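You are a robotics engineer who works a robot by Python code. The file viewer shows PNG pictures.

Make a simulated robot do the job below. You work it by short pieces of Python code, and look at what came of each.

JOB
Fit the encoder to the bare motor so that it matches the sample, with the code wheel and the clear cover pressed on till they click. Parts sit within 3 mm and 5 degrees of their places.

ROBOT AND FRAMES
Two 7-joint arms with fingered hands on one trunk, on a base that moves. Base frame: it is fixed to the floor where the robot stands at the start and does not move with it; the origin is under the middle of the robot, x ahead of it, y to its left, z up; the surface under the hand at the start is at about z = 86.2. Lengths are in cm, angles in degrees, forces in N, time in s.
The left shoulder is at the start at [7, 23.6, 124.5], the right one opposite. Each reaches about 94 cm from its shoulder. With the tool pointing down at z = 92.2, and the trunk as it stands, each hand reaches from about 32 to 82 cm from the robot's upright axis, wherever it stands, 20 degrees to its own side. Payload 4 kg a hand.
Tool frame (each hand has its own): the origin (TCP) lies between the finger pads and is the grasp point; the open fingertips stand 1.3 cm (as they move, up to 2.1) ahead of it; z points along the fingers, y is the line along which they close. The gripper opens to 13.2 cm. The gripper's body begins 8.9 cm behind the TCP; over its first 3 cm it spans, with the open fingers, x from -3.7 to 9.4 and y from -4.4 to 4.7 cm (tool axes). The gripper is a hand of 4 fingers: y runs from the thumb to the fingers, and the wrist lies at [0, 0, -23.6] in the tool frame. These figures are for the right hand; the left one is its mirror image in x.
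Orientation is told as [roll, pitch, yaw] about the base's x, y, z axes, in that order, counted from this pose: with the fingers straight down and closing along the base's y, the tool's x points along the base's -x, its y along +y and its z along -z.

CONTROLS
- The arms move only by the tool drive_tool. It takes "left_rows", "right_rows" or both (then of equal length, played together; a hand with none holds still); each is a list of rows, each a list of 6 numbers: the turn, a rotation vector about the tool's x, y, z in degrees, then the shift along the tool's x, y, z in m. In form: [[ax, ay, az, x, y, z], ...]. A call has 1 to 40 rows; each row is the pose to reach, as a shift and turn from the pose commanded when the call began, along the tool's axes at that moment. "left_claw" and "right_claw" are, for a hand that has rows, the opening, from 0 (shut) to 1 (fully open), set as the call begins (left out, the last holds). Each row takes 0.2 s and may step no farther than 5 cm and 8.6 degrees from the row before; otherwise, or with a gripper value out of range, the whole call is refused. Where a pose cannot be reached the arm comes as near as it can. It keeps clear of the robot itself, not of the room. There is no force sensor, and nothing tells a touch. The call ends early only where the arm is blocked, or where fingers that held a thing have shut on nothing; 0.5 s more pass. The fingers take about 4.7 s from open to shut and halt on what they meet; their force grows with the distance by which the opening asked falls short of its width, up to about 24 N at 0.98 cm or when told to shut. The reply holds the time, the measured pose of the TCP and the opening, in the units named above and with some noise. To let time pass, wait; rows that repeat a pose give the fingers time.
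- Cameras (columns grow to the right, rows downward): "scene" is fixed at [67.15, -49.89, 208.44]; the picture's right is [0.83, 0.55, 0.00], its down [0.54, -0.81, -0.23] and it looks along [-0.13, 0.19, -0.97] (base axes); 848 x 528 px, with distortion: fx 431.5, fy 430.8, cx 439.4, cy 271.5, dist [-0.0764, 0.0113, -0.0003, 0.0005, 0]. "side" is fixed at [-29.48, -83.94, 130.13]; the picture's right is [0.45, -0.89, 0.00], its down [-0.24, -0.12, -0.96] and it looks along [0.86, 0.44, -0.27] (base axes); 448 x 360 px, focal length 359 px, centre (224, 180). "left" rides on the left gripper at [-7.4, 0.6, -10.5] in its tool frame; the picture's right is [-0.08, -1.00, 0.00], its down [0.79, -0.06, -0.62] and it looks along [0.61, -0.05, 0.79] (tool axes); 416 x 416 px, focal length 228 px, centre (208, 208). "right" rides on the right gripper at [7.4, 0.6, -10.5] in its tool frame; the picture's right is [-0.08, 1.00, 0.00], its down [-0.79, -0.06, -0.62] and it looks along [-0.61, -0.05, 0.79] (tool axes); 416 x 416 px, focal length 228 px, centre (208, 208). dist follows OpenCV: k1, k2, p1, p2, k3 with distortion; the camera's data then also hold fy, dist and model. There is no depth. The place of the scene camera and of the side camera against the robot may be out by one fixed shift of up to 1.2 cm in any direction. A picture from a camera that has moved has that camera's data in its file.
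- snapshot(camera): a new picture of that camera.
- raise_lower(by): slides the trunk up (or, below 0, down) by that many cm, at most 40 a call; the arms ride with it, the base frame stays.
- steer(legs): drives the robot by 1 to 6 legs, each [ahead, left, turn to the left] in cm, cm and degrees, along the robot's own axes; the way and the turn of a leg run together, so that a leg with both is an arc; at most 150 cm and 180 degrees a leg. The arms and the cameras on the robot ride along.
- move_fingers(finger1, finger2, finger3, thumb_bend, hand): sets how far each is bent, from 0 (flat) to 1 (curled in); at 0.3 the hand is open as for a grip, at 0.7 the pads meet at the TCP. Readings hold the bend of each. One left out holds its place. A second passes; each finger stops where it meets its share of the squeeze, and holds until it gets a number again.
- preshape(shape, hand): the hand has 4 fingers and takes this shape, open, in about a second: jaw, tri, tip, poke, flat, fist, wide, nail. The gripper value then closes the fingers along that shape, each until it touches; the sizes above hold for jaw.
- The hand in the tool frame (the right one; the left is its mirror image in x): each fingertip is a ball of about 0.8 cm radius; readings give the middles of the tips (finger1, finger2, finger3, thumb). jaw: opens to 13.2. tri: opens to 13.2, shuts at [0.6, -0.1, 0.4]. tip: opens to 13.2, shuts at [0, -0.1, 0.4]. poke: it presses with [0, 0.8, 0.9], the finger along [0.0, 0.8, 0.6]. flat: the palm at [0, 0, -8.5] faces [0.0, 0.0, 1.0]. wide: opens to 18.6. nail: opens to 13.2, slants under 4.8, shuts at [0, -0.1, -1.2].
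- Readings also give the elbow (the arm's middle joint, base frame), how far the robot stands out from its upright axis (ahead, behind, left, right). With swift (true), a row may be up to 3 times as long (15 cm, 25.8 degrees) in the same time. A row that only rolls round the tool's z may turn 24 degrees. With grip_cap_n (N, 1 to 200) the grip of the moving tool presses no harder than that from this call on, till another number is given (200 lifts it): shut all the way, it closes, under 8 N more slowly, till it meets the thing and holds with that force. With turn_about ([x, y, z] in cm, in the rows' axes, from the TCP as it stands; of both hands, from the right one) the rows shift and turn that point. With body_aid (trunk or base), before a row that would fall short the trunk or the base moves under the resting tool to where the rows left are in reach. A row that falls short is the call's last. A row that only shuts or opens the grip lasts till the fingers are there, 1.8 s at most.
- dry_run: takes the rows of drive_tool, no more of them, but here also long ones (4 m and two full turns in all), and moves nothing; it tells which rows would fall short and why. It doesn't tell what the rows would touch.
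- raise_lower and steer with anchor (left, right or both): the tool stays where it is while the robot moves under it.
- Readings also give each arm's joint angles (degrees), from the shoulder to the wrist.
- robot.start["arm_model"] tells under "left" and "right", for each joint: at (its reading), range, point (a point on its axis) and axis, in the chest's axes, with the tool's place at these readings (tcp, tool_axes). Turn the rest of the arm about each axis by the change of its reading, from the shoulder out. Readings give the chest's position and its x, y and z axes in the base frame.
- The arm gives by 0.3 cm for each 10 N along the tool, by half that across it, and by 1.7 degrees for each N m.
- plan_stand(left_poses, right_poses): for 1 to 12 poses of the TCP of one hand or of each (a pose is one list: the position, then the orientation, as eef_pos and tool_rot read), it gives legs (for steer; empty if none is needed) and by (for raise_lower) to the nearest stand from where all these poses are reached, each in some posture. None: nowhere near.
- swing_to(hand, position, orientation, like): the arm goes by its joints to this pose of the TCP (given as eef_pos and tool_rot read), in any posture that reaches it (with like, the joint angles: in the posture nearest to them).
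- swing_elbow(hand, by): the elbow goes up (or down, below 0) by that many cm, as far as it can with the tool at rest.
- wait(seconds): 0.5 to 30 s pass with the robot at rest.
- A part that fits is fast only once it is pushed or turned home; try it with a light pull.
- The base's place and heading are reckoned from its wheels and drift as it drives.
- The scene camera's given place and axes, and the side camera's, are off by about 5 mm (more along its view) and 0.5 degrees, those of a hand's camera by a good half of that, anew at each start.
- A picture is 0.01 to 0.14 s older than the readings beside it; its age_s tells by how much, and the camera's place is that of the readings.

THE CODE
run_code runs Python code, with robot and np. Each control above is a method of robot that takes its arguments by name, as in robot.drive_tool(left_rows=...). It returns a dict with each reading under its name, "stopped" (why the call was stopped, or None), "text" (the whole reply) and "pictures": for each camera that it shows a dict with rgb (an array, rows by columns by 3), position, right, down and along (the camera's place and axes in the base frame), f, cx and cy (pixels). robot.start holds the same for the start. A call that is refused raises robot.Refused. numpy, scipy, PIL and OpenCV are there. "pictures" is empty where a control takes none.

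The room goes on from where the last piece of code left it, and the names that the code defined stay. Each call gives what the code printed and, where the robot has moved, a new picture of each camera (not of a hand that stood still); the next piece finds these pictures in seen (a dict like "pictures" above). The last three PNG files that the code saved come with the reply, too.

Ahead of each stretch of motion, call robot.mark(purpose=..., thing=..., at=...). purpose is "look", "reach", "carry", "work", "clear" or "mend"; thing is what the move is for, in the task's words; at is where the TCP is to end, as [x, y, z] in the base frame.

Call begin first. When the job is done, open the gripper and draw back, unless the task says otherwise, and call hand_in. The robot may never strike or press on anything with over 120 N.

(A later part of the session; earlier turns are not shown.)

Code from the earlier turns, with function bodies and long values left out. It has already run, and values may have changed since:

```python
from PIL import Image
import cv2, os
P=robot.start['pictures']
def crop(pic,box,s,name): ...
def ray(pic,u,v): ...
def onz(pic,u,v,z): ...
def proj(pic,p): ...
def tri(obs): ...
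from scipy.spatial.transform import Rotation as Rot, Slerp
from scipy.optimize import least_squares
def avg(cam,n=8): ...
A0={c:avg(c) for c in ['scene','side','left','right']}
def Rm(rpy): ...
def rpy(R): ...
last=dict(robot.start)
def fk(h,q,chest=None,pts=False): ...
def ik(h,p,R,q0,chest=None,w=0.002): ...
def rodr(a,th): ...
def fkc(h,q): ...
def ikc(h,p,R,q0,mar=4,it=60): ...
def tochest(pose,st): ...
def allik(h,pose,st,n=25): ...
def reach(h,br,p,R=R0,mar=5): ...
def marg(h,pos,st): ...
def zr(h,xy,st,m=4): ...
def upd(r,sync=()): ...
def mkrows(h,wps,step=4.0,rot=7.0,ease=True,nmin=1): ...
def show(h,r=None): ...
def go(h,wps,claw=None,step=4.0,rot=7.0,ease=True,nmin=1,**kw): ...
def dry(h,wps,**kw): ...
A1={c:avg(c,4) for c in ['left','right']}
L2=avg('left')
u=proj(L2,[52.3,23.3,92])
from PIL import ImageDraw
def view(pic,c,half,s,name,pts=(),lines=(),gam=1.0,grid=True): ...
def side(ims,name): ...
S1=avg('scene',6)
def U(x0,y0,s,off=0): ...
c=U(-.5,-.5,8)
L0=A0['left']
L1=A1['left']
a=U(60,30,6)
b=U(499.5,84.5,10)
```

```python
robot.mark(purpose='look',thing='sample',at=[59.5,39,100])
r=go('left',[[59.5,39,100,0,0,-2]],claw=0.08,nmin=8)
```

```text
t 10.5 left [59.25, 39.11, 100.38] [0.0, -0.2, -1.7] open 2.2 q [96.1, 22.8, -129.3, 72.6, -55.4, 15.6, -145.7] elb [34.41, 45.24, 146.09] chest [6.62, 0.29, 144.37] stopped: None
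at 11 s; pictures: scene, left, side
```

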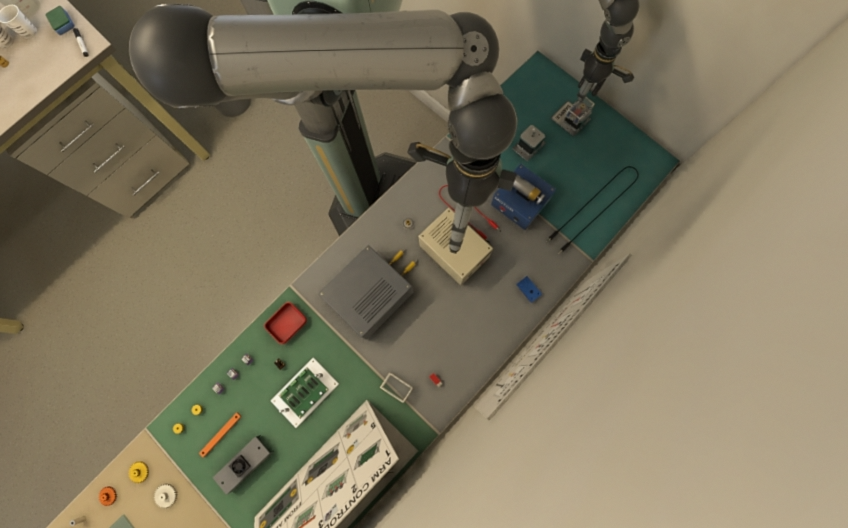

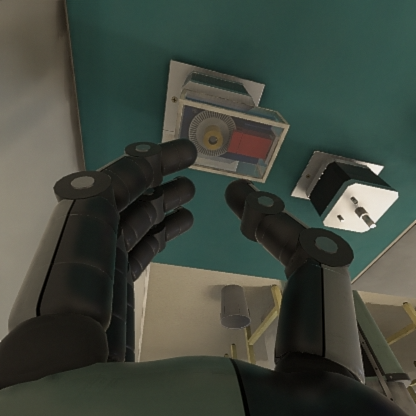

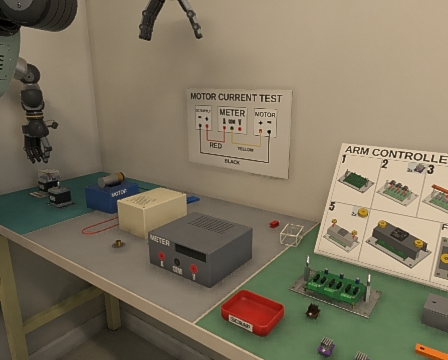

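```python
L3=avg('left',10)
view(L3,(230,125),68,8,'a.png',gam=.8)
view(L3,(350,198),55,9,'b.png')
st=(6.1,0.4,16.8,19.9)
for pose in ([68,-16,106,0,0,-19],[62,-19,120,0,0,-10]):
    o=[x for x in allik('right',pose,st,80) if x[0][1]<90 and x[0][2]<-60]; o.sort(key=lambda x:x[0][2])
    for q,e in o[::3]:print(q,e)
    q1=min(o,key=lambda x:abs(x[0][2]+125))[0];q0=np.array(last['right_joint angles'])
    for u in np.linspace(0,1,9):
        p,R,PP=fk('right',q0+(q1-q0)*u,pts=True);print('   ',p,rpy(R),PP[3])
```

```text
[ 113.44   40.47 -143.     95.13  -51.59   14.63   87.09] [ 51.07 -32.86 153.29]
[  89.02   50.67 -101.7    90.16  -77.62   -0.5    75.28] [ 50.29 -37.09 143.53]
[ 86.72  50.9  -98.12  89.76 -79.39  -1.88  74.62] [ 50.2  -37.2  142.74]
[ 86.1   50.95 -97.16  89.65 -79.86  -2.25  74.45] [ 50.17 -37.23 142.53]
    [ 55.53 -25.38 141.24] [ 0.1  -0.02 16.8 ] [ 28.43 -39.33 172.25]
    [ 56.82 -32.92 138.21] [10.82 -4.05 -1.5 ] [ 25.39 -46.44 166.68]
    [ 57.54 -36.38 131.67] [ 21.29  -0.66 -15.06] [ 24.67 -51.31 159.39]
    [ 58.52 -34.93 123.67] [ 28.07   6.85 -22.28] [ 26.61 -53.57 151.88]
    [ 59.61 -29.51 116.32] [ 30.24  14.47 -24.11] [ 30.9  -53.23 145.69]
    [ 60.38 -22.5  110.69] [ 27.81  19.16 -22.94] [ 36.67 -50.61 142.  ]
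    [ 61.11 -16.68 106.87] [ 21.04  18.97 -21.14] [ 42.71 -46.29 141.47]
    [ 63.09 -14.24 104.86] [ 11.11  12.75 -19.92] [ 47.79 -40.94 144.08]
    [ 67.88 -16.   105.77] [ -0.08   0.17 -19.07] [ 50.86 -35.2  149.29]
[ 137.3    51.05 -142.95  113.    -67.33   20.55   79.5 ] [ 44.06 -39.9  160.  ]
[ 128.34   56.21 -129.05  111.78  -77.06   16.75   77.15] [ 44.86 -41.42 156.26]
[ 126.09   57.1  -125.8   111.53  -79.01   15.9    76.73] [ 45.03 -41.65 155.46]
    [ 55.53 -25.38 141.24] [ 0.1  -0.02 16.8 ] [ 28.43 -39.33 172.25]
    [ 55.18 -32.82 139.28] [ 9.18 -4.11 -0.43] [ 24.12 -46.23 167.21]
    [ 54.66 -35.86 134.18] [ 19.2   -1.69 -12.37] [ 22.44 -51.13 160.31]
    [ 54.94 -34.24 128.16] [ 26.62   4.29 -17.63] [ 23.75 -53.72 153.19]
    [ 55.8  -29.25 123.14] [ 30.14  10.24 -17.25] [ 27.69 -54.02 147.54]
    [ 56.64 -23.18 119.9 ] [ 29.12  13.71 -13.9 ] [ 33.21 -52.38 144.65]
    [ 57.43 -18.41 118.23] [ 23.19  13.53 -10.55] [ 38.87 -49.36 145.12]
    [ 58.93 -16.74 117.96] [12.88  9.15 -9.13] [ 43.24 -45.61 148.81]
    [ 61.92 -18.99 119.79] [ -0.05   0.18 -10.07] [ 45.12 -41.7  154.94]
at 11 s; pictures: a.png, b.png
```

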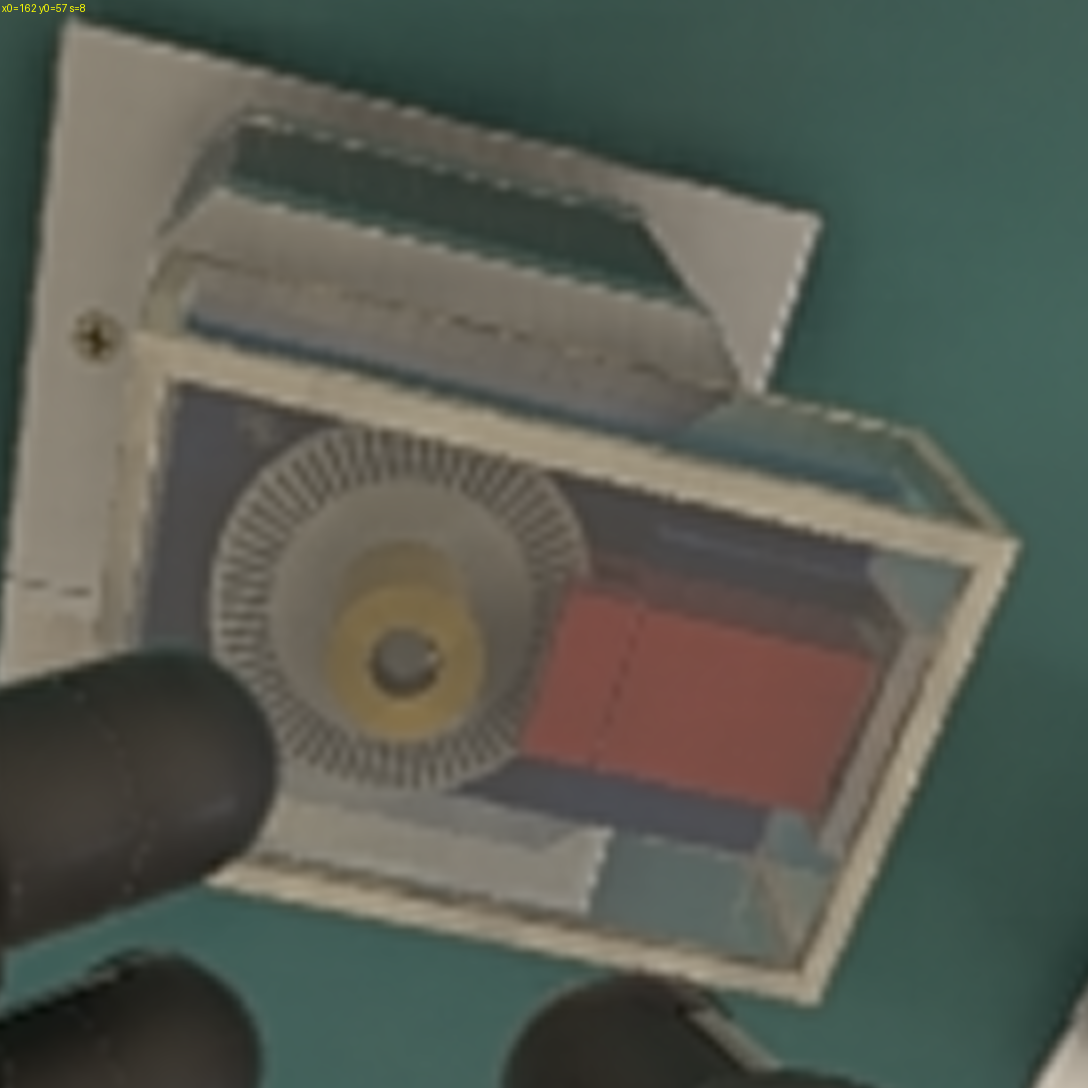

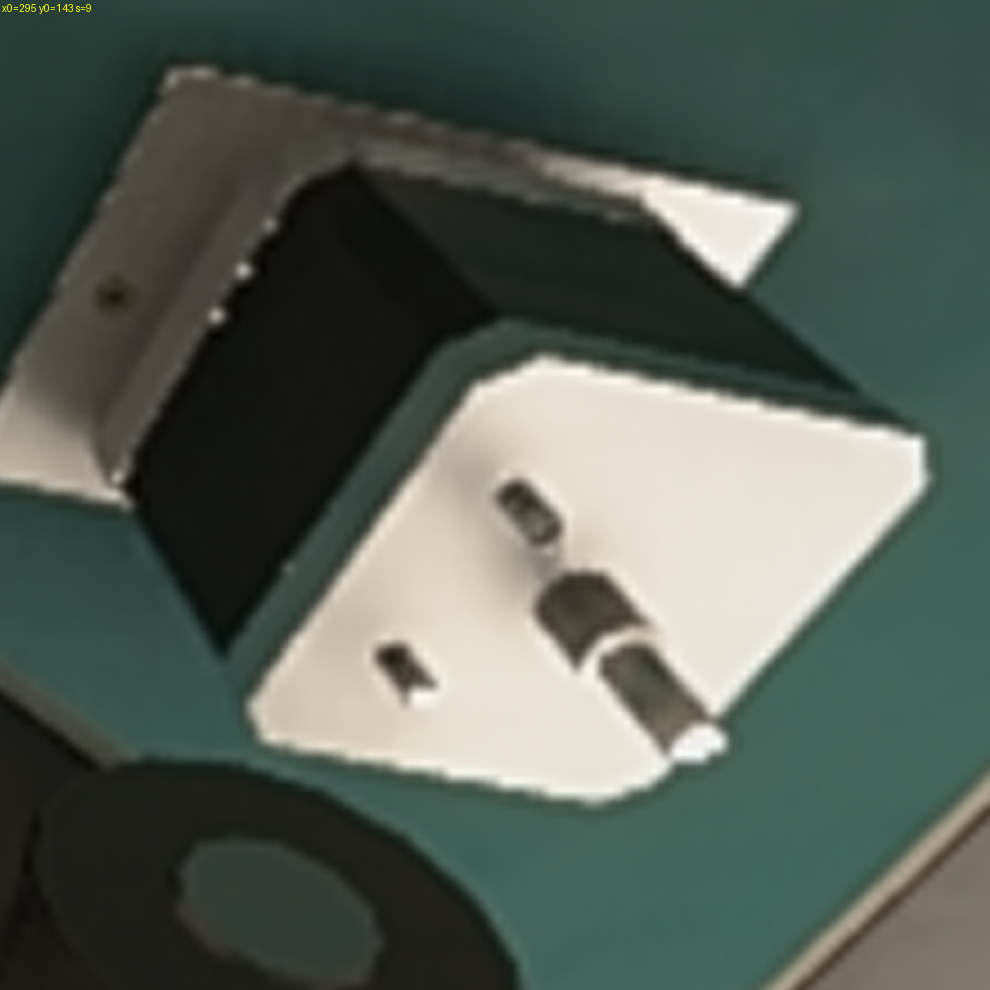

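```python
robot.mark(purpose='reach',thing='encoder base plate',at=[75.5,-16,88])
r=upd(robot.swing_to(hand='right',position=[69,-16,106],orientation=[0,0,-19],like=[106,43,-130,92,-60,10,83]),('right',)); show('right'); print(r['text'])
B1=avg('right')
view(B1,[75.5,-16,87],45,10,'a.png',gam=.7)
```

```text
t 16.1 right [68.96, -16.02, 105.97] [0.0, 0.1, -18.9] open 13.21 q [104.7, 45.7, -126.5, 91.6, -63.8, 9.4, 80.5] elb [50.84, -34.92, 149.15] chest [6.71, 0.33, 144.44] stopped: None
time_s: 16.1
left_eef_pos: [59.28, 39.14, 100.39]
left_tool_rot: [0.0, -0.2, -1.7]
left_opening: 1.06
left_shape: jaw
left_bend: [0.67, 0.67, 0.67, 0.67]
left_fingertips: [[-2.31, 1.38, 0.43], [0.02, 1.33, 0.52], [2.34, 1.31, 0.52], [0.01, -1.44, 0.29]]
left_joint angles: [96.1, 23.0, -129.3, 72.9, -55.4, 15.4, -145.6]
left_elbow: [34.21, 45.24, 146.02]
right_eef_pos: [68.96, -16.02, 105.97]
right_tool_rot: [0.0, 0.1, -18.9]
right_opening: 13.21
right_shape: jaw
right_bend: [0.3, 0.3, 0.3, 0.3]
right_fingertips: [[2.31, 7.42, 0.5], [-0.05, 7.42, 0.46], [-2.29, 7.37, 0.49], [0.01, -7.53, 0.4]]
right_joint angles: [104.7, 45.7, -126.5, 91.6, -63.8, 9.4, 80.5]
right_elbow: [50.84, -34.92, 149.15]
trunk travel left (down, up): [-92.4, 1.6]
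robot x, y, heading: [6.06, 0.3, 16.9]
stands out: [72.1, 28.8, 43.3, 55.1]
chest position: [6.71, 0.33, 144.44]
chest axes: [[0.9577, 0.2879, -0.0043], [-0.2879, 0.9577, 0.0006], [0.0043, 0.0007, 1.0]]
at 16 s; pictures: scene, right, left, side, a.png
```

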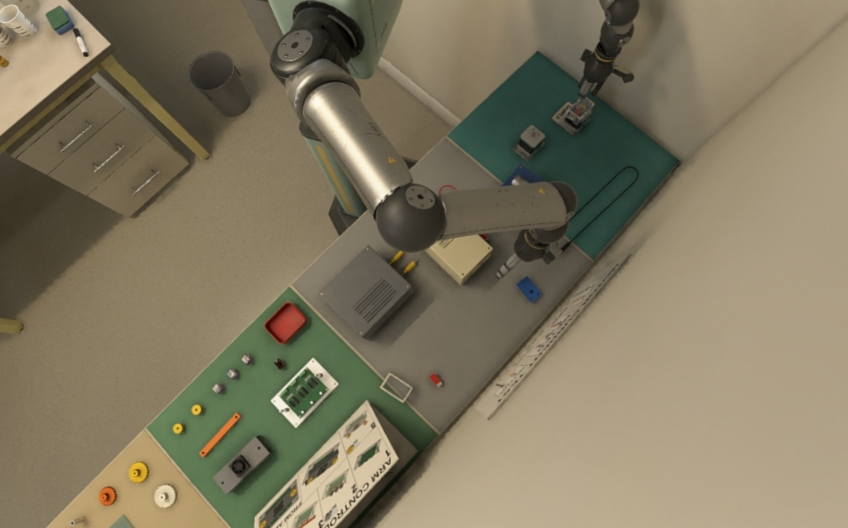

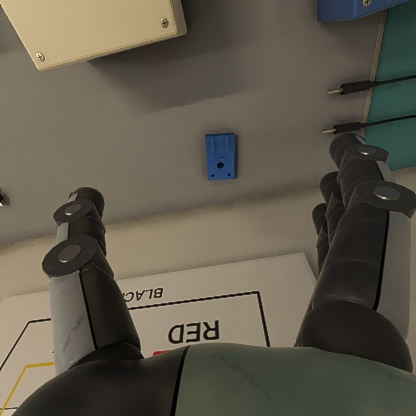

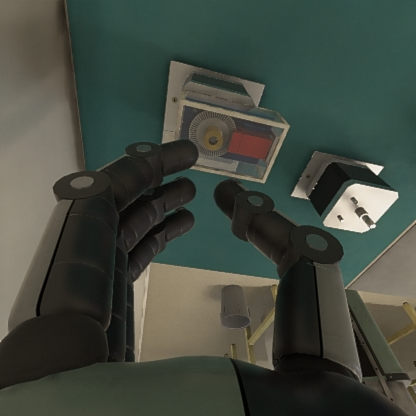

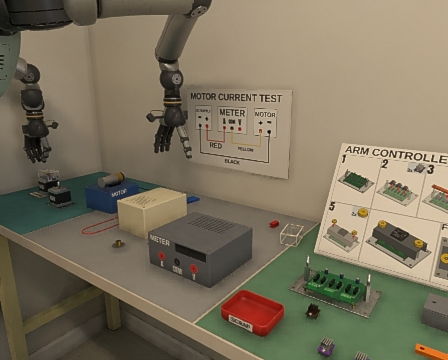

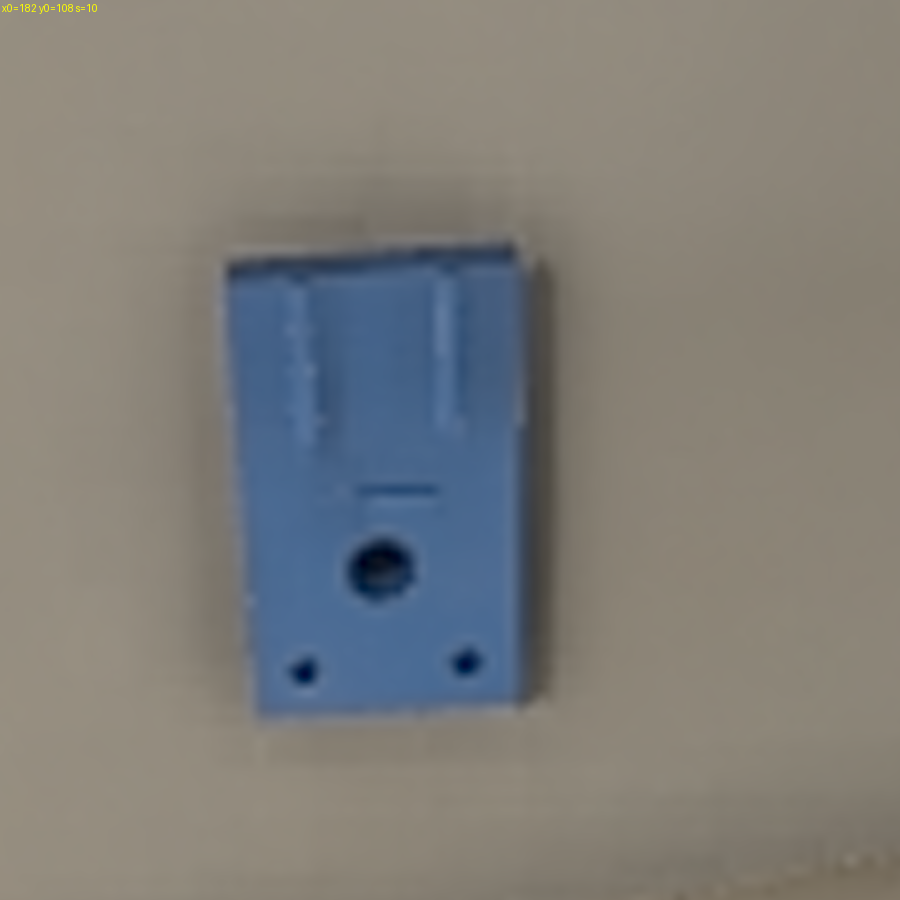

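```python
a=U(182,108,10)
w=np.array([onz(B1,*a(*p),87) for p in [(226,283),(519,265),(521,703),(257,716),(381,570),(303,671),(466,662)]]);print(w,w[:4].mean(0))
d=(w[2]+w[3]-w[0]-w[1])/2;print(np.linalg.norm(d),np.linalg.norm(w[1]-w[0]),np.linalg.norm(w[5]-w[6]),np.degrees(np.arctan2(d[1],d[0])))
r=go('right',[[72,-15,94.5,0,0,-19]],claw=0.5,nmin=8)
print(r['right_fingertips'])
B2=avg('right')
view(B2,[75.5,-16,87],50,10,'a.png',gam=.7)
```

```text
[[ 72.11 -17.83  87.  ]
 [ 73.42 -14.2   87.  ]
 [ 79.7  -16.38  87.  ]
 [ 78.34 -20.09  87.  ]
 [ 76.83 -17.49  87.  ]
 [ 77.9  -19.15  87.  ]
 [ 78.72 -16.89  87.  ]] [ 75.89 -17.12  87.  ]
6.634778851697128 3.859424383137587 2.4058766233449984 -19.53800271089802
t 18.2 right [71.94, -14.94, 94.4] [-0.1, 0.2, -19.0] open 6.66 q [87.6, 37.3, -123.9, 72.2, -55.4, 8.2, 73.8] elb [52.74, -30.41, 141.51] chest [6.68, 0.26, 144.45] stopped: None
[[2.27, 4.09, 0.43], [0.01, 4.09, 0.5], [-2.36, 4.11, 0.47], [-0.02, -4.36, 0.51]]
at 18 s; pictures: scene, right, side, a.png
```

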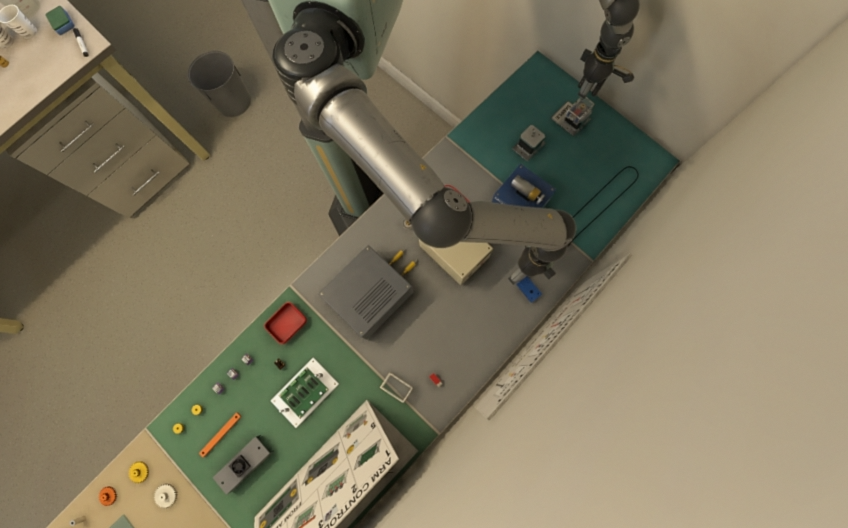

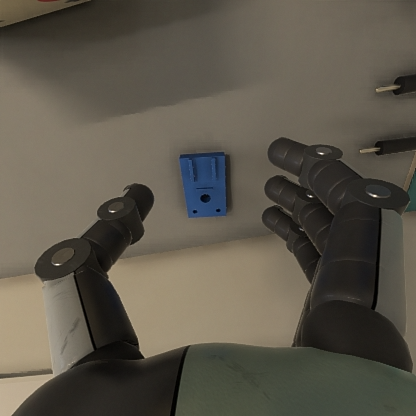

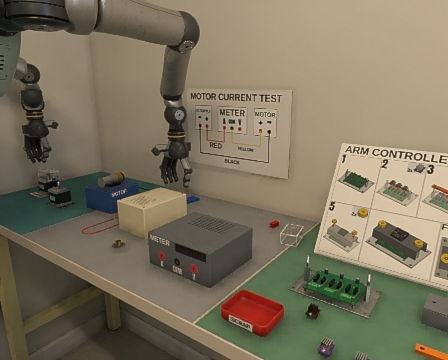

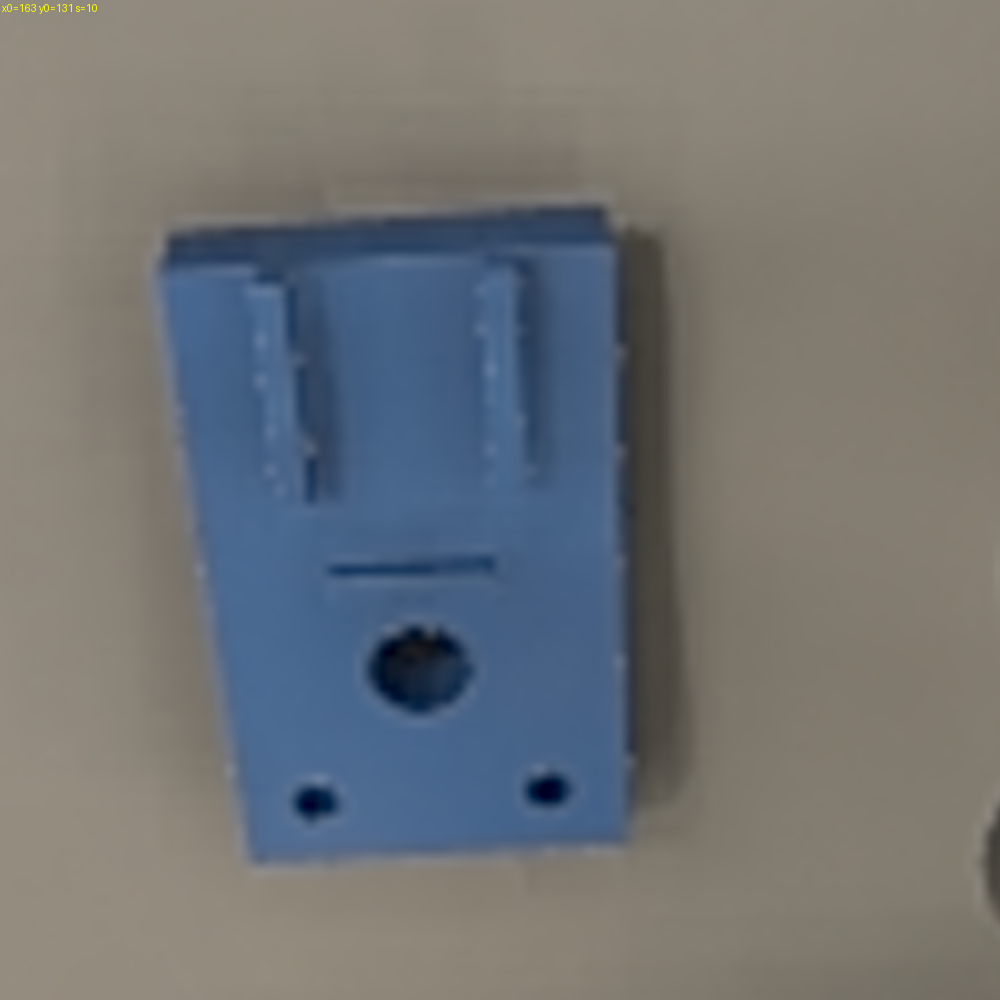

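```python
# nominal camera-in-tool from the start data
def camR(p): 
    M=np.array([p['right'],p['down'],p['along']]).T;u,s,vt=np.linalg.svd(M);return u@vt
CT={}
for h in('left','right'):
    Rt=Rm(robot.start[h+'_tool_rot']);p=P[h]
    CT[h]=(Rt.T@(p['position']-np.array(robot.start[h+'_eef_pos'])),Rt.T@camR(p))
print(CT['right'])
Rt=Rm(last['right_tool_rot']);print(Rt.T@(B2['position']-np.array(last['right_eef_pos'])),Rt.T@camR(B2),B2['sd'])
def toolpose(pic,h='right'):
    Rt=camR(pic)@CT[h][1].T; return pic['position']-Rt@CT[h][0],Rt
def sphere_outline(pic,c,r,n=60):
    d=c-pic['position'];D=np.linalg.norm(d);d=d/D;e1=np.cross(d,pic['down']);e1/=np.linalg.norm(e1);e1=-e1;e2=np.cross(d,e1)
    t=np.linspace(0,2*np.pi,n);return c-d*r*r/D+r*np.sqrt(1-r*r/D/D)*(np.outer(np.cos(t),e1)+np.outer(np.sin(t),e2))
tipsB2=np.array([[2.3,4.1,.47],[0,4.1,.47],[-2.3,4.1,.47],[0,-4.36,.48]]);tipsB1=np.array([[2.3,7.4,.48],[0,7.4,.48],[-2.3,7.4,.48],[0,-7.56,.4]])
ims=[]
for pic,tips in((B2,tipsB2),(B1,tipsB1)):
    p,Rt=toolpose(pic);ls=[sphere_outline(pic,p+Rt@t,.8) for t in tips]
    ims+=[view(pic,p+Rt@tips[3],(28,55),6,None,lines=ls,gam=.6),view(pic,p+Rt@tips[1],(32,58),6,None,lines=ls,gam=.6)]
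side(ims,'a.png')
a=U(182,108,10);b=U(163,131,10)
for p,q in zip([(226,283),(519,265),(521,703),(257,716),(381,570),(303,671),(466,662)],[(160,268),(615,243),(628,843),(251,863),(420,670),(316,803),(548,789)]):
    print(tri([(B1,*a(*p)),(B2,*b(*q))]),onz(B2,*b(*q),87))
print([onz(B2,*b(*q),86.2) for q in[(168,234),(606,206)]])
```

```text
(array([  7.37,   0.67, -10.64]), array([[-0.08, -0.78, -0.62],
       [ 1.  , -0.06, -0.05],
       [ 0.  , -0.62,  0.79]]))
[  7.23   0.6  -10.68] [[-0.07 -0.79 -0.61]
 [ 1.   -0.06 -0.05]
 [ 0.   -0.62  0.79]] [0. 0. 0.]
(array([ 72.27, -17.86,  86.74]), [np.float64(0.06575018229152711), np.float64(0.0657501822915218)]) [ 72.24 -17.76  87.  ]
(array([ 73.46, -14.14,  87.07]), [np.float64(0.08613443521074918), np.float64(0.08613443521075159)]) [ 73.56 -14.09  87.  ]
(array([ 79.56, -16.3 ,  87.29]), [np.float64(0.058350473732860536), np.float64(0.058350473732858316)]) [ 79.83 -16.32  87.  ]
(array([ 78.31, -19.98,  87.21]), [np.float64(0.09603324273626995), np.float64(0.09603324273627258)]) [ 78.55 -20.02  87.  ]
(array([ 76.8 , -17.41,  87.19]), [np.float64(0.08234653944295614), np.float64(0.0823465394429602)]) [ 76.99 -17.41  87.  ]
(array([ 77.93, -19.07,  87.1 ]), [np.float64(0.09883025260164686), np.float64(0.09883025260164631)]) [ 78.09 -19.05  87.  ]
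(array([ 78.66, -16.81,  87.19]), [np.float64(0.06720991862520848), np.float64(0.06720991862520084)]) [ 78.85 -16.81  87.  ]
[array([ 72.28, -17.8 ,  86.2 ]), array([ 73.56, -14.13,  86.2 ])]
at 18 s; pictures: a.png
```

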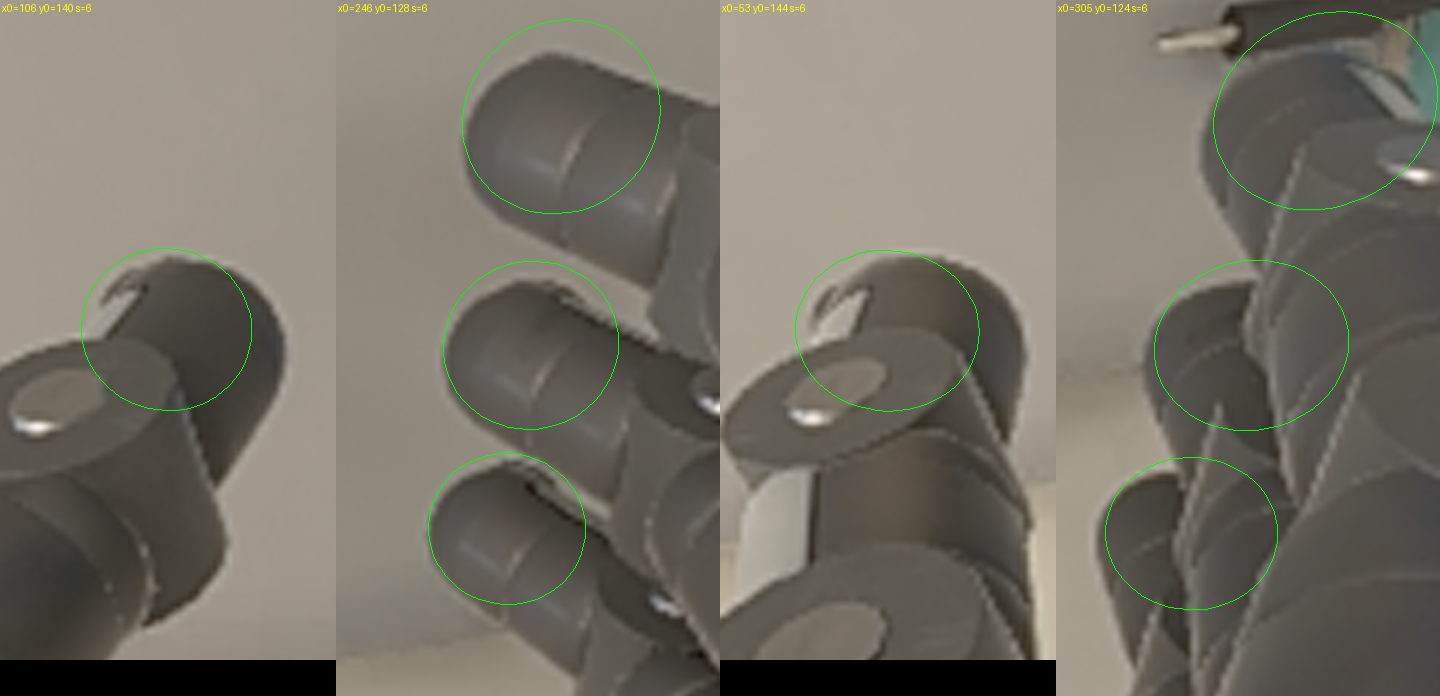

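```python
print(seen['right']['position'],r['pictures'].get('right',{}).get('position'),B2['position'])
r=go('right',[[75.6,-16.9,90.2,0,0,-19.5],[75.9,-17.05,87.7,0,-0.1,-19.6]],claw=0.42,step=2.0)
print(r['right_fingertips'])
B3=avg('right');print(toolpose(B3)[0],rpy(toolpose(B3)[1]))
view(B3,[75.9,-17,87],75,7,'a.png',gam=.7)
```

```text
[ 65.34 -12.01 105.1 ] None [ 65.34 -12.01 105.1 ]
t 19.9 right [75.85, -17.07, 87.64] [-0.2, -0.1, -19.5] open 5.53 q [77.2, 28.6, -125.6, 48.5, -49.6, 16.4, 66.0] elb [52.99, -25.34, 135.53] chest [6.7, 0.26, 144.45] stopped: None
[[2.31, 3.64, 0.54], [0.05, 3.6, 0.56], [-2.26, 3.61, 0.51], [-0.03, -3.71, 0.28]]
[ 75.71 -17.12  87.67] [  0.18  -0.06 -19.33]
at 20 s; pictures: scene, right, side, a.png
```

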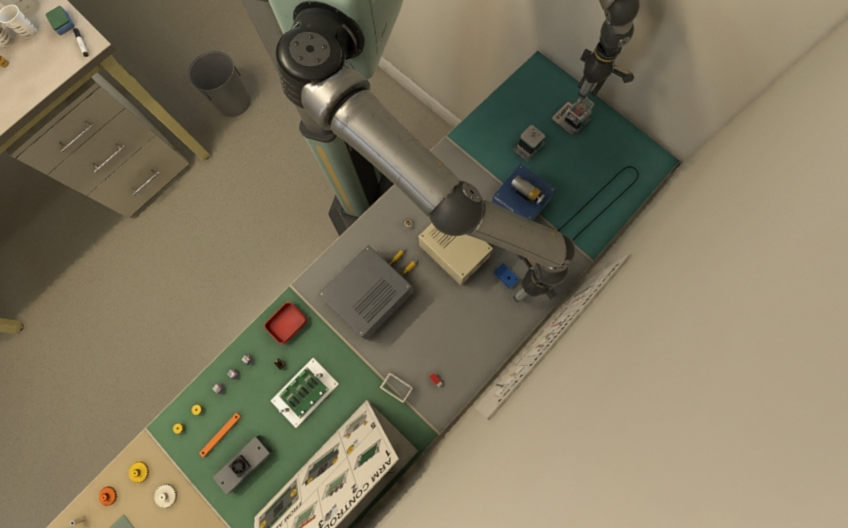

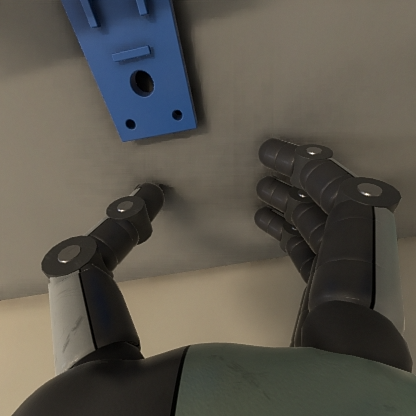

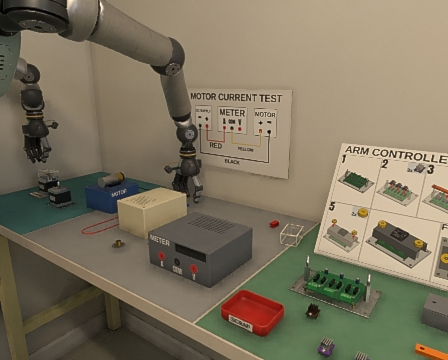

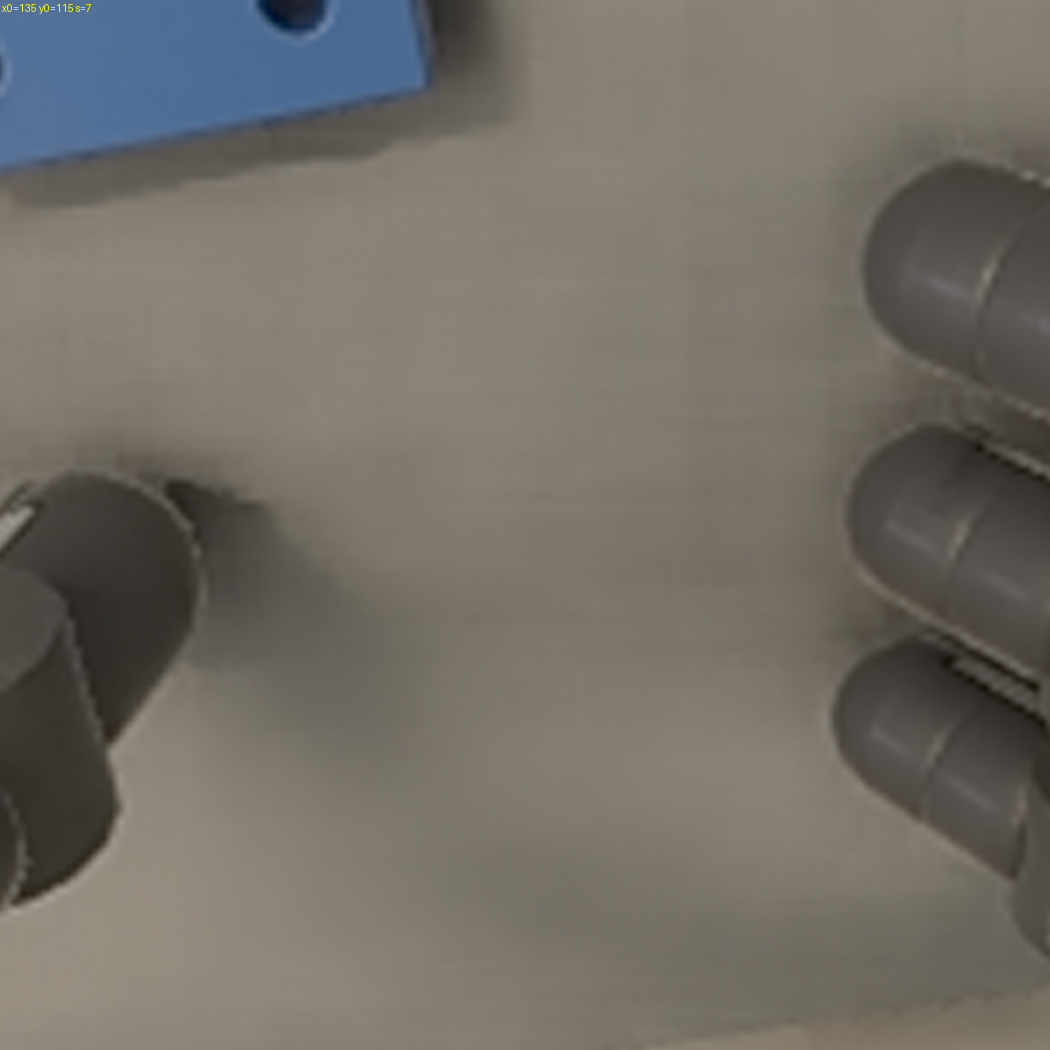

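```python
S2=avg('scene',4)
view(B3,(130,75),78,7,'a.png',gam=.7)
side([view(S2,(495,270),50,8,None),view(B1,(110,40),(90,45),4,None)],'b.png')
print('psu',tri([(B1,42,70),(A1['right'],200,88),(A0['right'],282,194)]),tri([(B1,180,35),(A1['right'],246,111)]))
print([onz(B3,*q,87) for q in [(122,141),(196,127),(143,83),(131,124),(177,115)]])
```

```text
psu (array([ 58.99, -26.25,  95.3 ]), [np.float64(0.1802888857018346), np.float64(0.23497521441461164), np.float64(0.2183903309823826)]) (array([ 61.48, -14.95,  95.19]), [np.float64(0.13690762398311684), np.float64(0.13690762398311135)])
[array([ 71.3 , -19.93,  87.  ]), array([ 72.19, -16.16,  87.  ]), array([ 69.51, -17.45,  87.  ]), array([ 70.77, -19.  ,  87.  ]), array([ 71.31, -16.74,  87.  ])]
at 20 s; pictures: a.png, b.png
```

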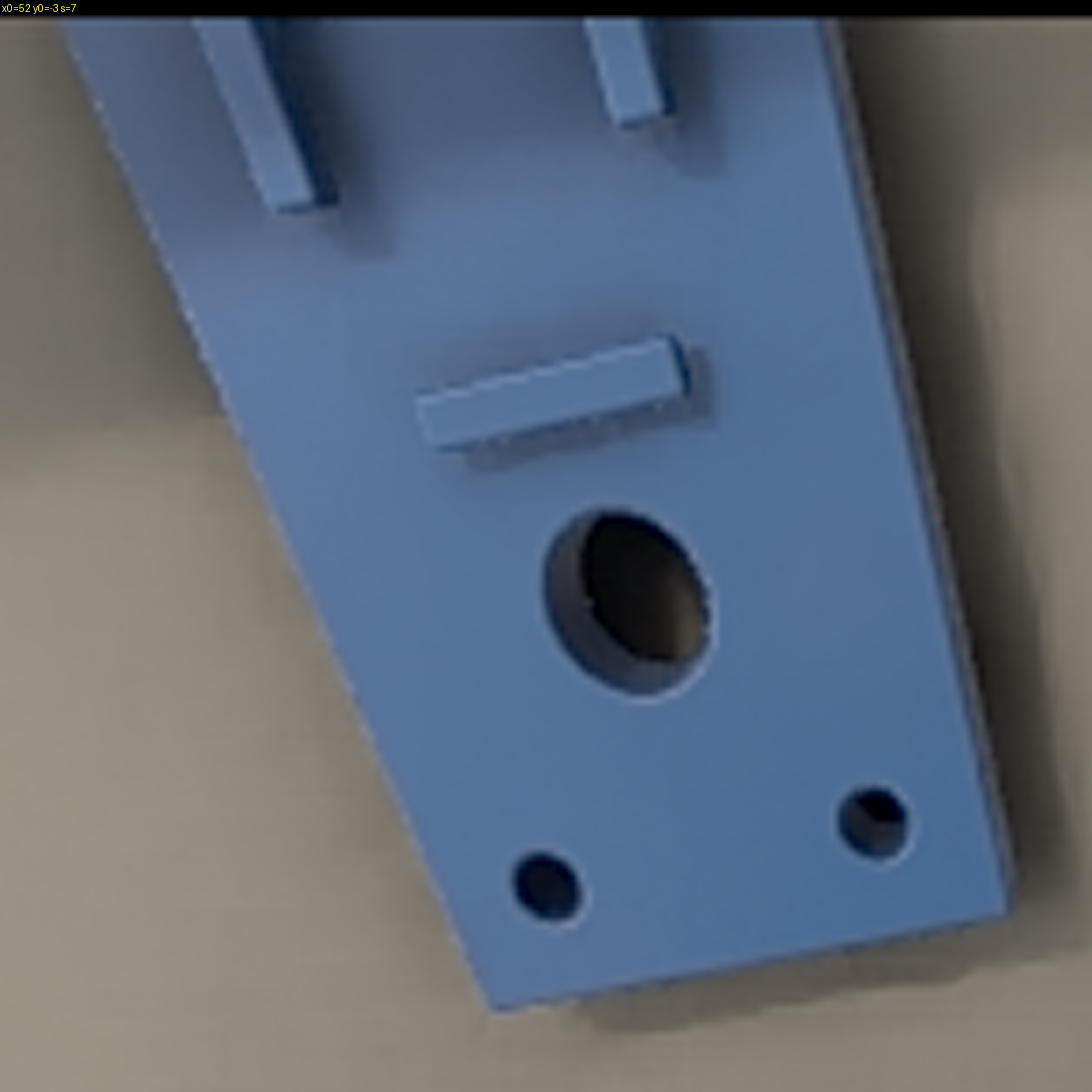

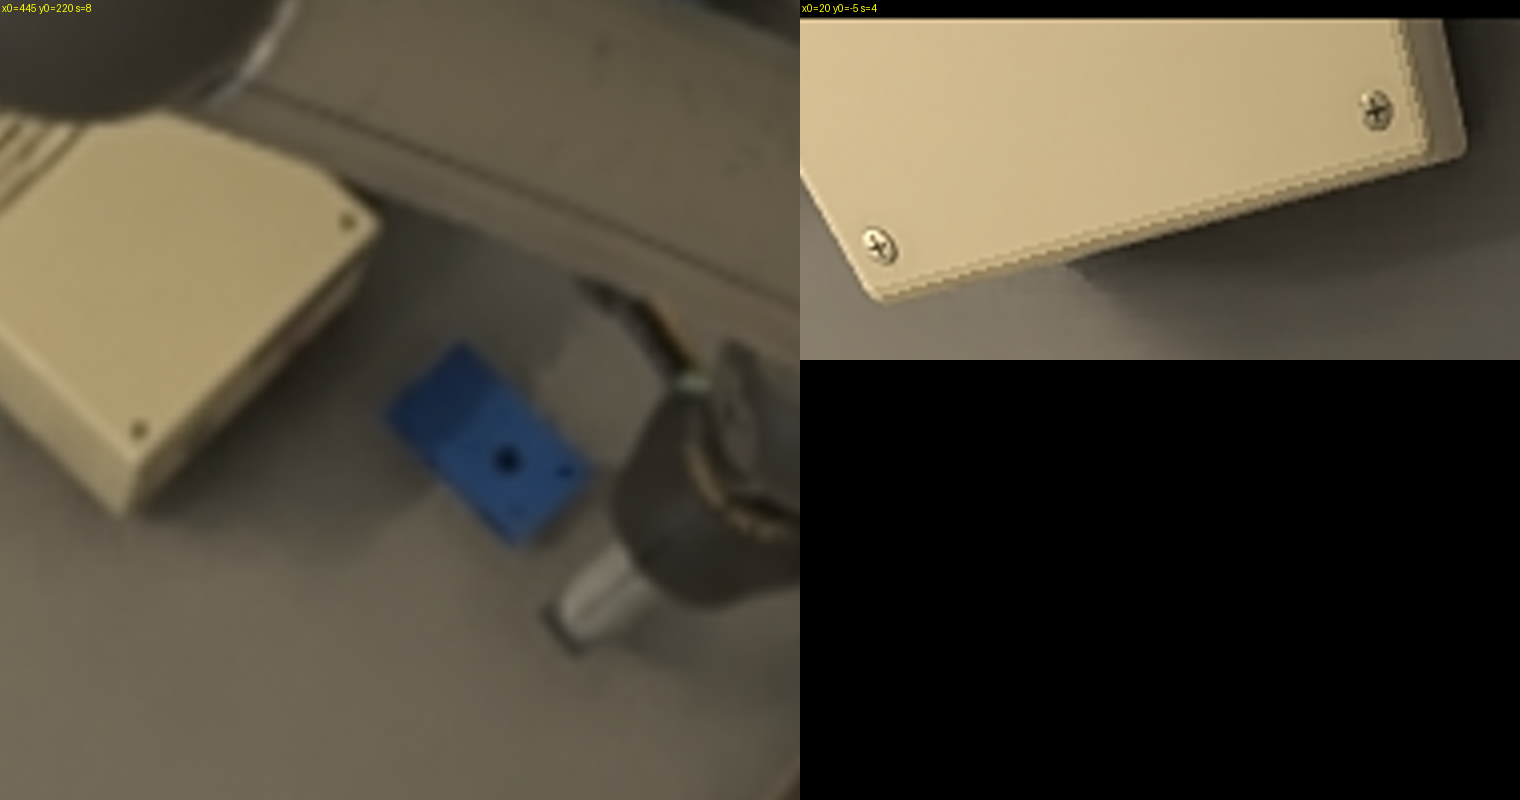

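```python
robot.mark(purpose='mend',thing='encoder base plate',at=[68.5,-17.2,87.6])
r=go('right',[[74.8,-17.6,89.2,0,0,-18],[69.2,-17.35,89.0,0,0,-13.6],[68.55,-17.2,87.75,0,0,-13.6]],step=2.0)
print(r['right_fingertips'])
B4=avg('right');print(toolpose(B4)[0],rpy(toolpose(B4)[1]))
view(B4,(210,190),75,7,'a.png',gam=.7)
```

```text
t 21.5 right [68.72, -17.29, 87.81] [0.0, -0.3, -14.0] open 5.58 q [79.8, 39.7, -123.5, 73.2, -49.2, 2.6, 67.8] elb [51.81, -31.6, 137.48] chest [6.69, 0.25, 144.45] stopped: None
[[2.31, 3.64, 0.54], [0.05, 3.6, 0.56], [-2.26, 3.61, 0.51], [-0.03, -3.71, 0.28]]
[ 68.64 -17.11  87.78] [  0.11  -0.17 -13.82]
at 21 s; pictures: scene, right, side, a.png
```

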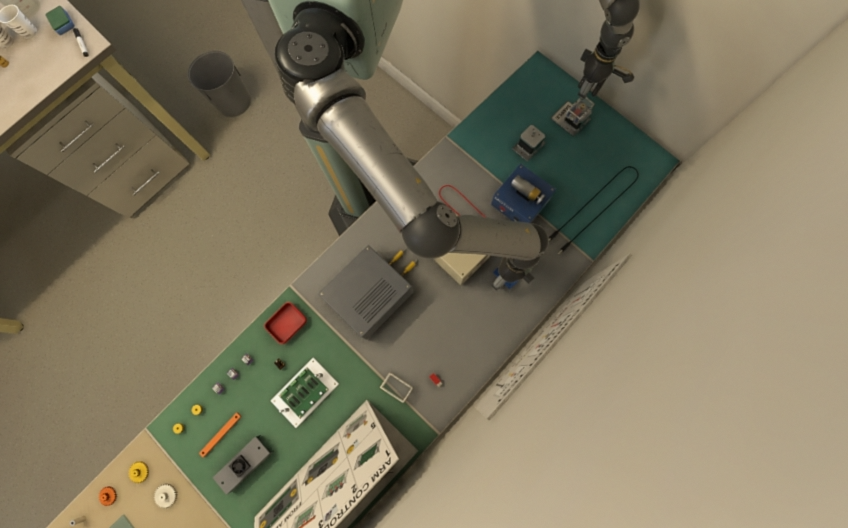

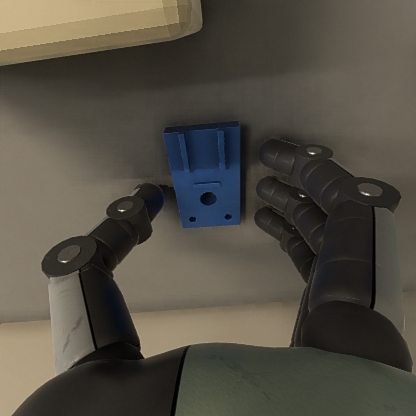

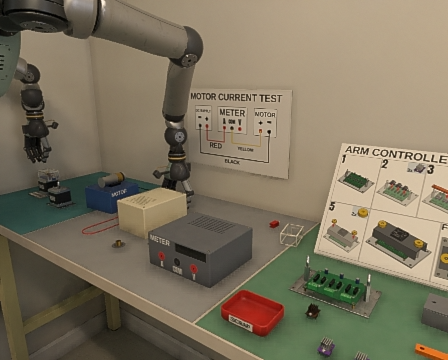

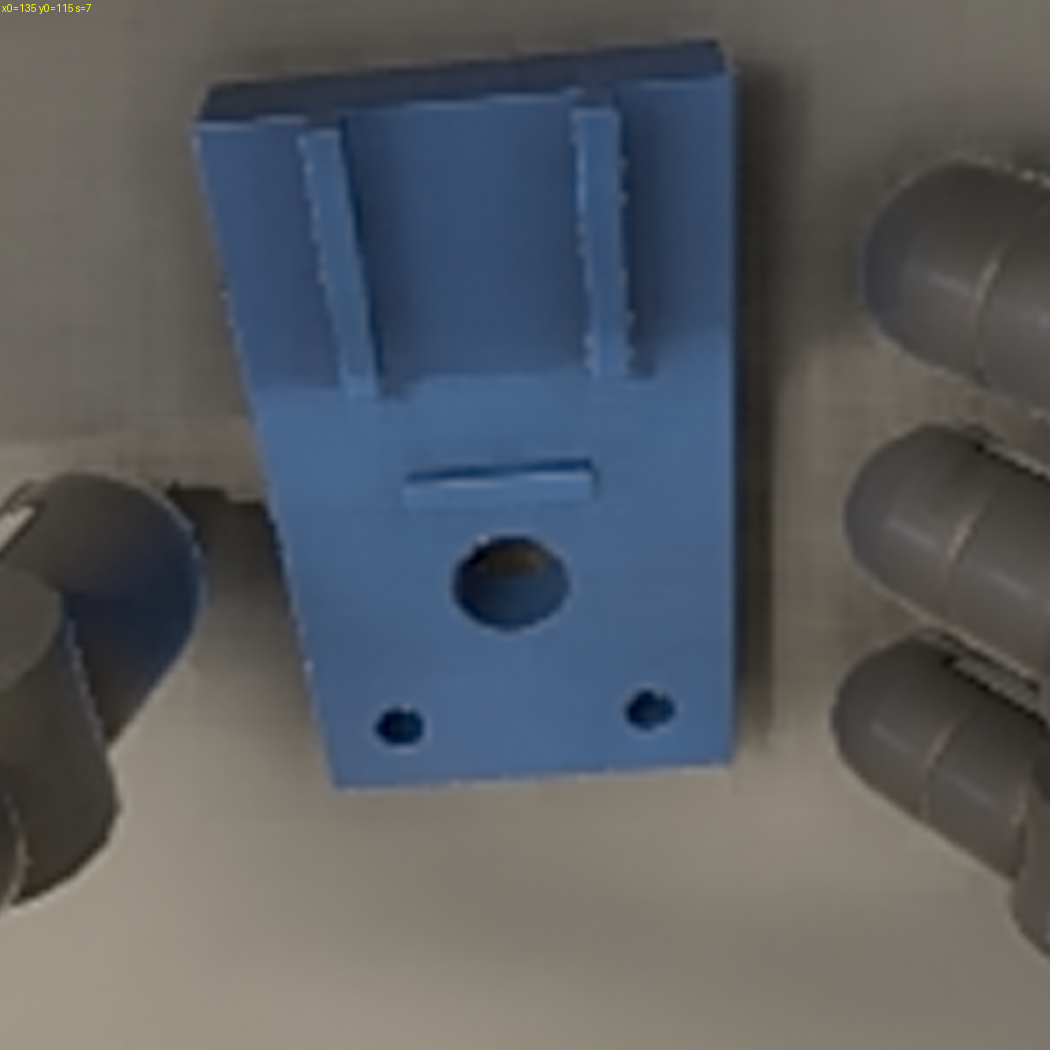

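```python
from scipy.ndimage import map_coordinates, gaussian_filter1d
def seg(a,b,n=12,m=.08):
    a=np.array(a,float);b=np.array(b,float);t=np.linspace(m,1-m,n)[:,None];return a+(b-a)*t
def circ(c,r,n=24,a0=0,a1=360):
    t=np.radians(np.linspace(a0,a1,n));return np.array(c,float)+r*np.c_[np.cos(t),np.sin(t),0*t]
def xf(curves,pose):
    R=Rot.from_euler('xyz',pose[3:6],degrees=True).as_matrix();return [c@R.T+pose[:3] for c in curves]
def findedges(pic,curves,rad,thr=4):
    img=pic['f32'];out=[]
    for c in curves:
        u=proj(pic,c);t=np.gradient(u,axis=0);t/=np.linalg.norm(t,axis=1)[:,None]+1e-9;n=np.c_[-t[:,1],t[:,0]]
        s=np.arange(-rad-1,rad+1.01,.1)
        pr=0
        for k in(-.6,0,.6):
            q=u[:,None]+n[:,None]*s[None,:,None]+k*t[:,None]
            pr=pr+np.stack([map_coordinates(img[...,ch],[q[...,1],q[...,0]],order=1,mode='nearest') for ch in range(3)],-1)/3
        g=np.linalg.norm(gaussian_filter1d(pr,6,axis=1,order=1,mode='nearest'),axis=-1)*10
        g=g[:,10:-10];ss=s[10:-10];i=g.argmax(1);gm=g.max(1)
        ok=(i>0)&(i<len(ss)-1)&(gm>thr)&(u.min(1)>2)&(u[:,0]<img.shape[1]-3)&(u[:,1]<img.shape[0]-3)
        if 'mask' in pic: ok&=~pic['mask'][np.clip(u[:,1].round().astype(int),0,415),np.clip(u[:,0].round().astype(int),0,415)]
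        out.append((u+n*ss[i][:,None],n,ok))
    return [np.concatenate(x) for x in zip(*out)]
def efit(model,x0,prior=None,rads=(3,2,1.5,1.2),v=True):
    # model(x)-> list of (pic,curves)
    x=np.array(x0,float)
    for rad in rads:
        E=[findedges(p,c,rad) for p,c in model(x)]
        def f(x):
            o=[(((proj(p,np.concatenate(c))-e[0])*e[1]).sum(1))[e[2]] for (p,c),e in zip(model(x),E)]
            if prior is not None:o.append(prior(x))
            return np.concatenate(o)
        s=least_squares(f,x,loss='soft_l1',f_scale=.25);x=s.x
    if v:print('n',len(s.fun),'med res %.3f'%np.median(abs(s.fun)))
    return x
def plate_curves(d):
    L1,L2,W,rh,px,py,rp,th=d;w=W/2
    return [seg([-L2,-w,0],[L1,-w,0],24),seg([-L2,w,0],[L1,w,0],24),seg([L1,-w,0],[L1,w,0],16),seg([-L2,-.7,0],[-L2,.7,0],8),seg([-L2,-w,0],[-L2,-1.25,0],4),seg([-L2,w,0],[-L2,1.25,0],4),circ([0,0,0],rh),circ([px,py,0],rp,12),circ([px,-py,0],rp,12),seg([-L2,-w,-th],[-L2,w,-th],16)]
def m(x):
    c=xf(plate_curves(x[6:14]),x[:6]);c3=xf(plate_curves(x[6:14]),x[14:20]);c2=xf(plate_curves(x[6:14]),x[20:26])
    return [(B4,c),(B3,[c3[i] for i in(0,2,6,7,8)]),(B2,c2)]
h4=onz(B4,135+511/7,115+583/7,87);print(h4)
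x0=np.r_[h4,0,0,-13.4,2.3,4.3,3.87,.5,1.5,1.18,.21,.8,69.51,-17.45,87,0,0,-13.4,76.99,-17.41,87,0,0,-19.5]
x=efit(m,x0,prior=lambda x:np.r_[(x[[2,16,22]]-87)*3,x[[3,4,17,18,23,24]]*.5])
print(x[:6],x[14:20],x[20:26]);print(np.round(x[6:14],3).tolist());PD=x[6:14].copy();xB=x.copy()
side([view(B4,(205,175),60,6,None,lines=m(x)[0][1],gam=.7),view(B3,(135,75),70,5,None,lines=m(x)[1][1],gam=.7)],'a.png')
def loc(pose,p): return Rot.from_euler('xyz',pose[3:6],degrees=True).as_matrix().T@(p-pose[:3])
def inobj(pic,pose):
    R=Rot.from_euler('xyz',pose[3:6],degrees=True).as_matrix();q=dict(pic);q['position']=R.T@(pic['position']-pose[:3])
    for k in('right','down','along'):q[k]=R.T@pic[k]
    return q
o3=inobj(B3,x[14:20]);o4=inobj(B4,x[:6]);a=U(52,-3,7);b=U(135,115,7)
for n,p,q in [('railR out',(275,212),(343,398)),('railR in',(316,205),(376,396)),('railL in',(617,127),(592,379)),('railL out',(664,117),(628,377)),('stop',(416,398),(406,479)),('stop',(668,337),(593,469)),('stop',(436,449),(408,503)),('stop',(685,392),(594,494))]:
    print(n,tri([(o3,*a(*p)),(o4,*b(*q))])[0])
print([onz(o4,*b(*q),.3) for q in[(302,133),(338,131),(577,111),(616,108)]])
```

```text
[ 69.42 -17.32  87.  ]
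n 382 med res 0.104
[ 69.46 -17.34  86.97  -0.47   0.36 -13.49] [ 69.49 -17.53  87.     0.4   -0.09 -13.29] [ 76.97 -17.39  87.02  -0.31  -0.26 -19.56]
[2.332, 4.324, 3.917, 0.513, 1.571, 1.18, 0.229, 0.809]
railR out [-2.17 -1.12  0.3 ]
railR in [-2.16 -0.87  0.3 ]
railL in [-2.16  0.84  0.31]
railL out [-2.16  1.11  0.32]
stop [-1.26 -0.77  0.13]
stop [-1.26  0.79  0.2 ]
stop [-1.   -0.78  0.09]
stop [-1.    0.78  0.17]
[array([-4.29, -1.11,  0.3 ]), array([-4.28, -0.85,  0.3 ]), array([-4.27,  0.84,  0.3 ]), array([-4.27,  1.11,  0.3 ])]
at 21 s; pictures: a.png
```

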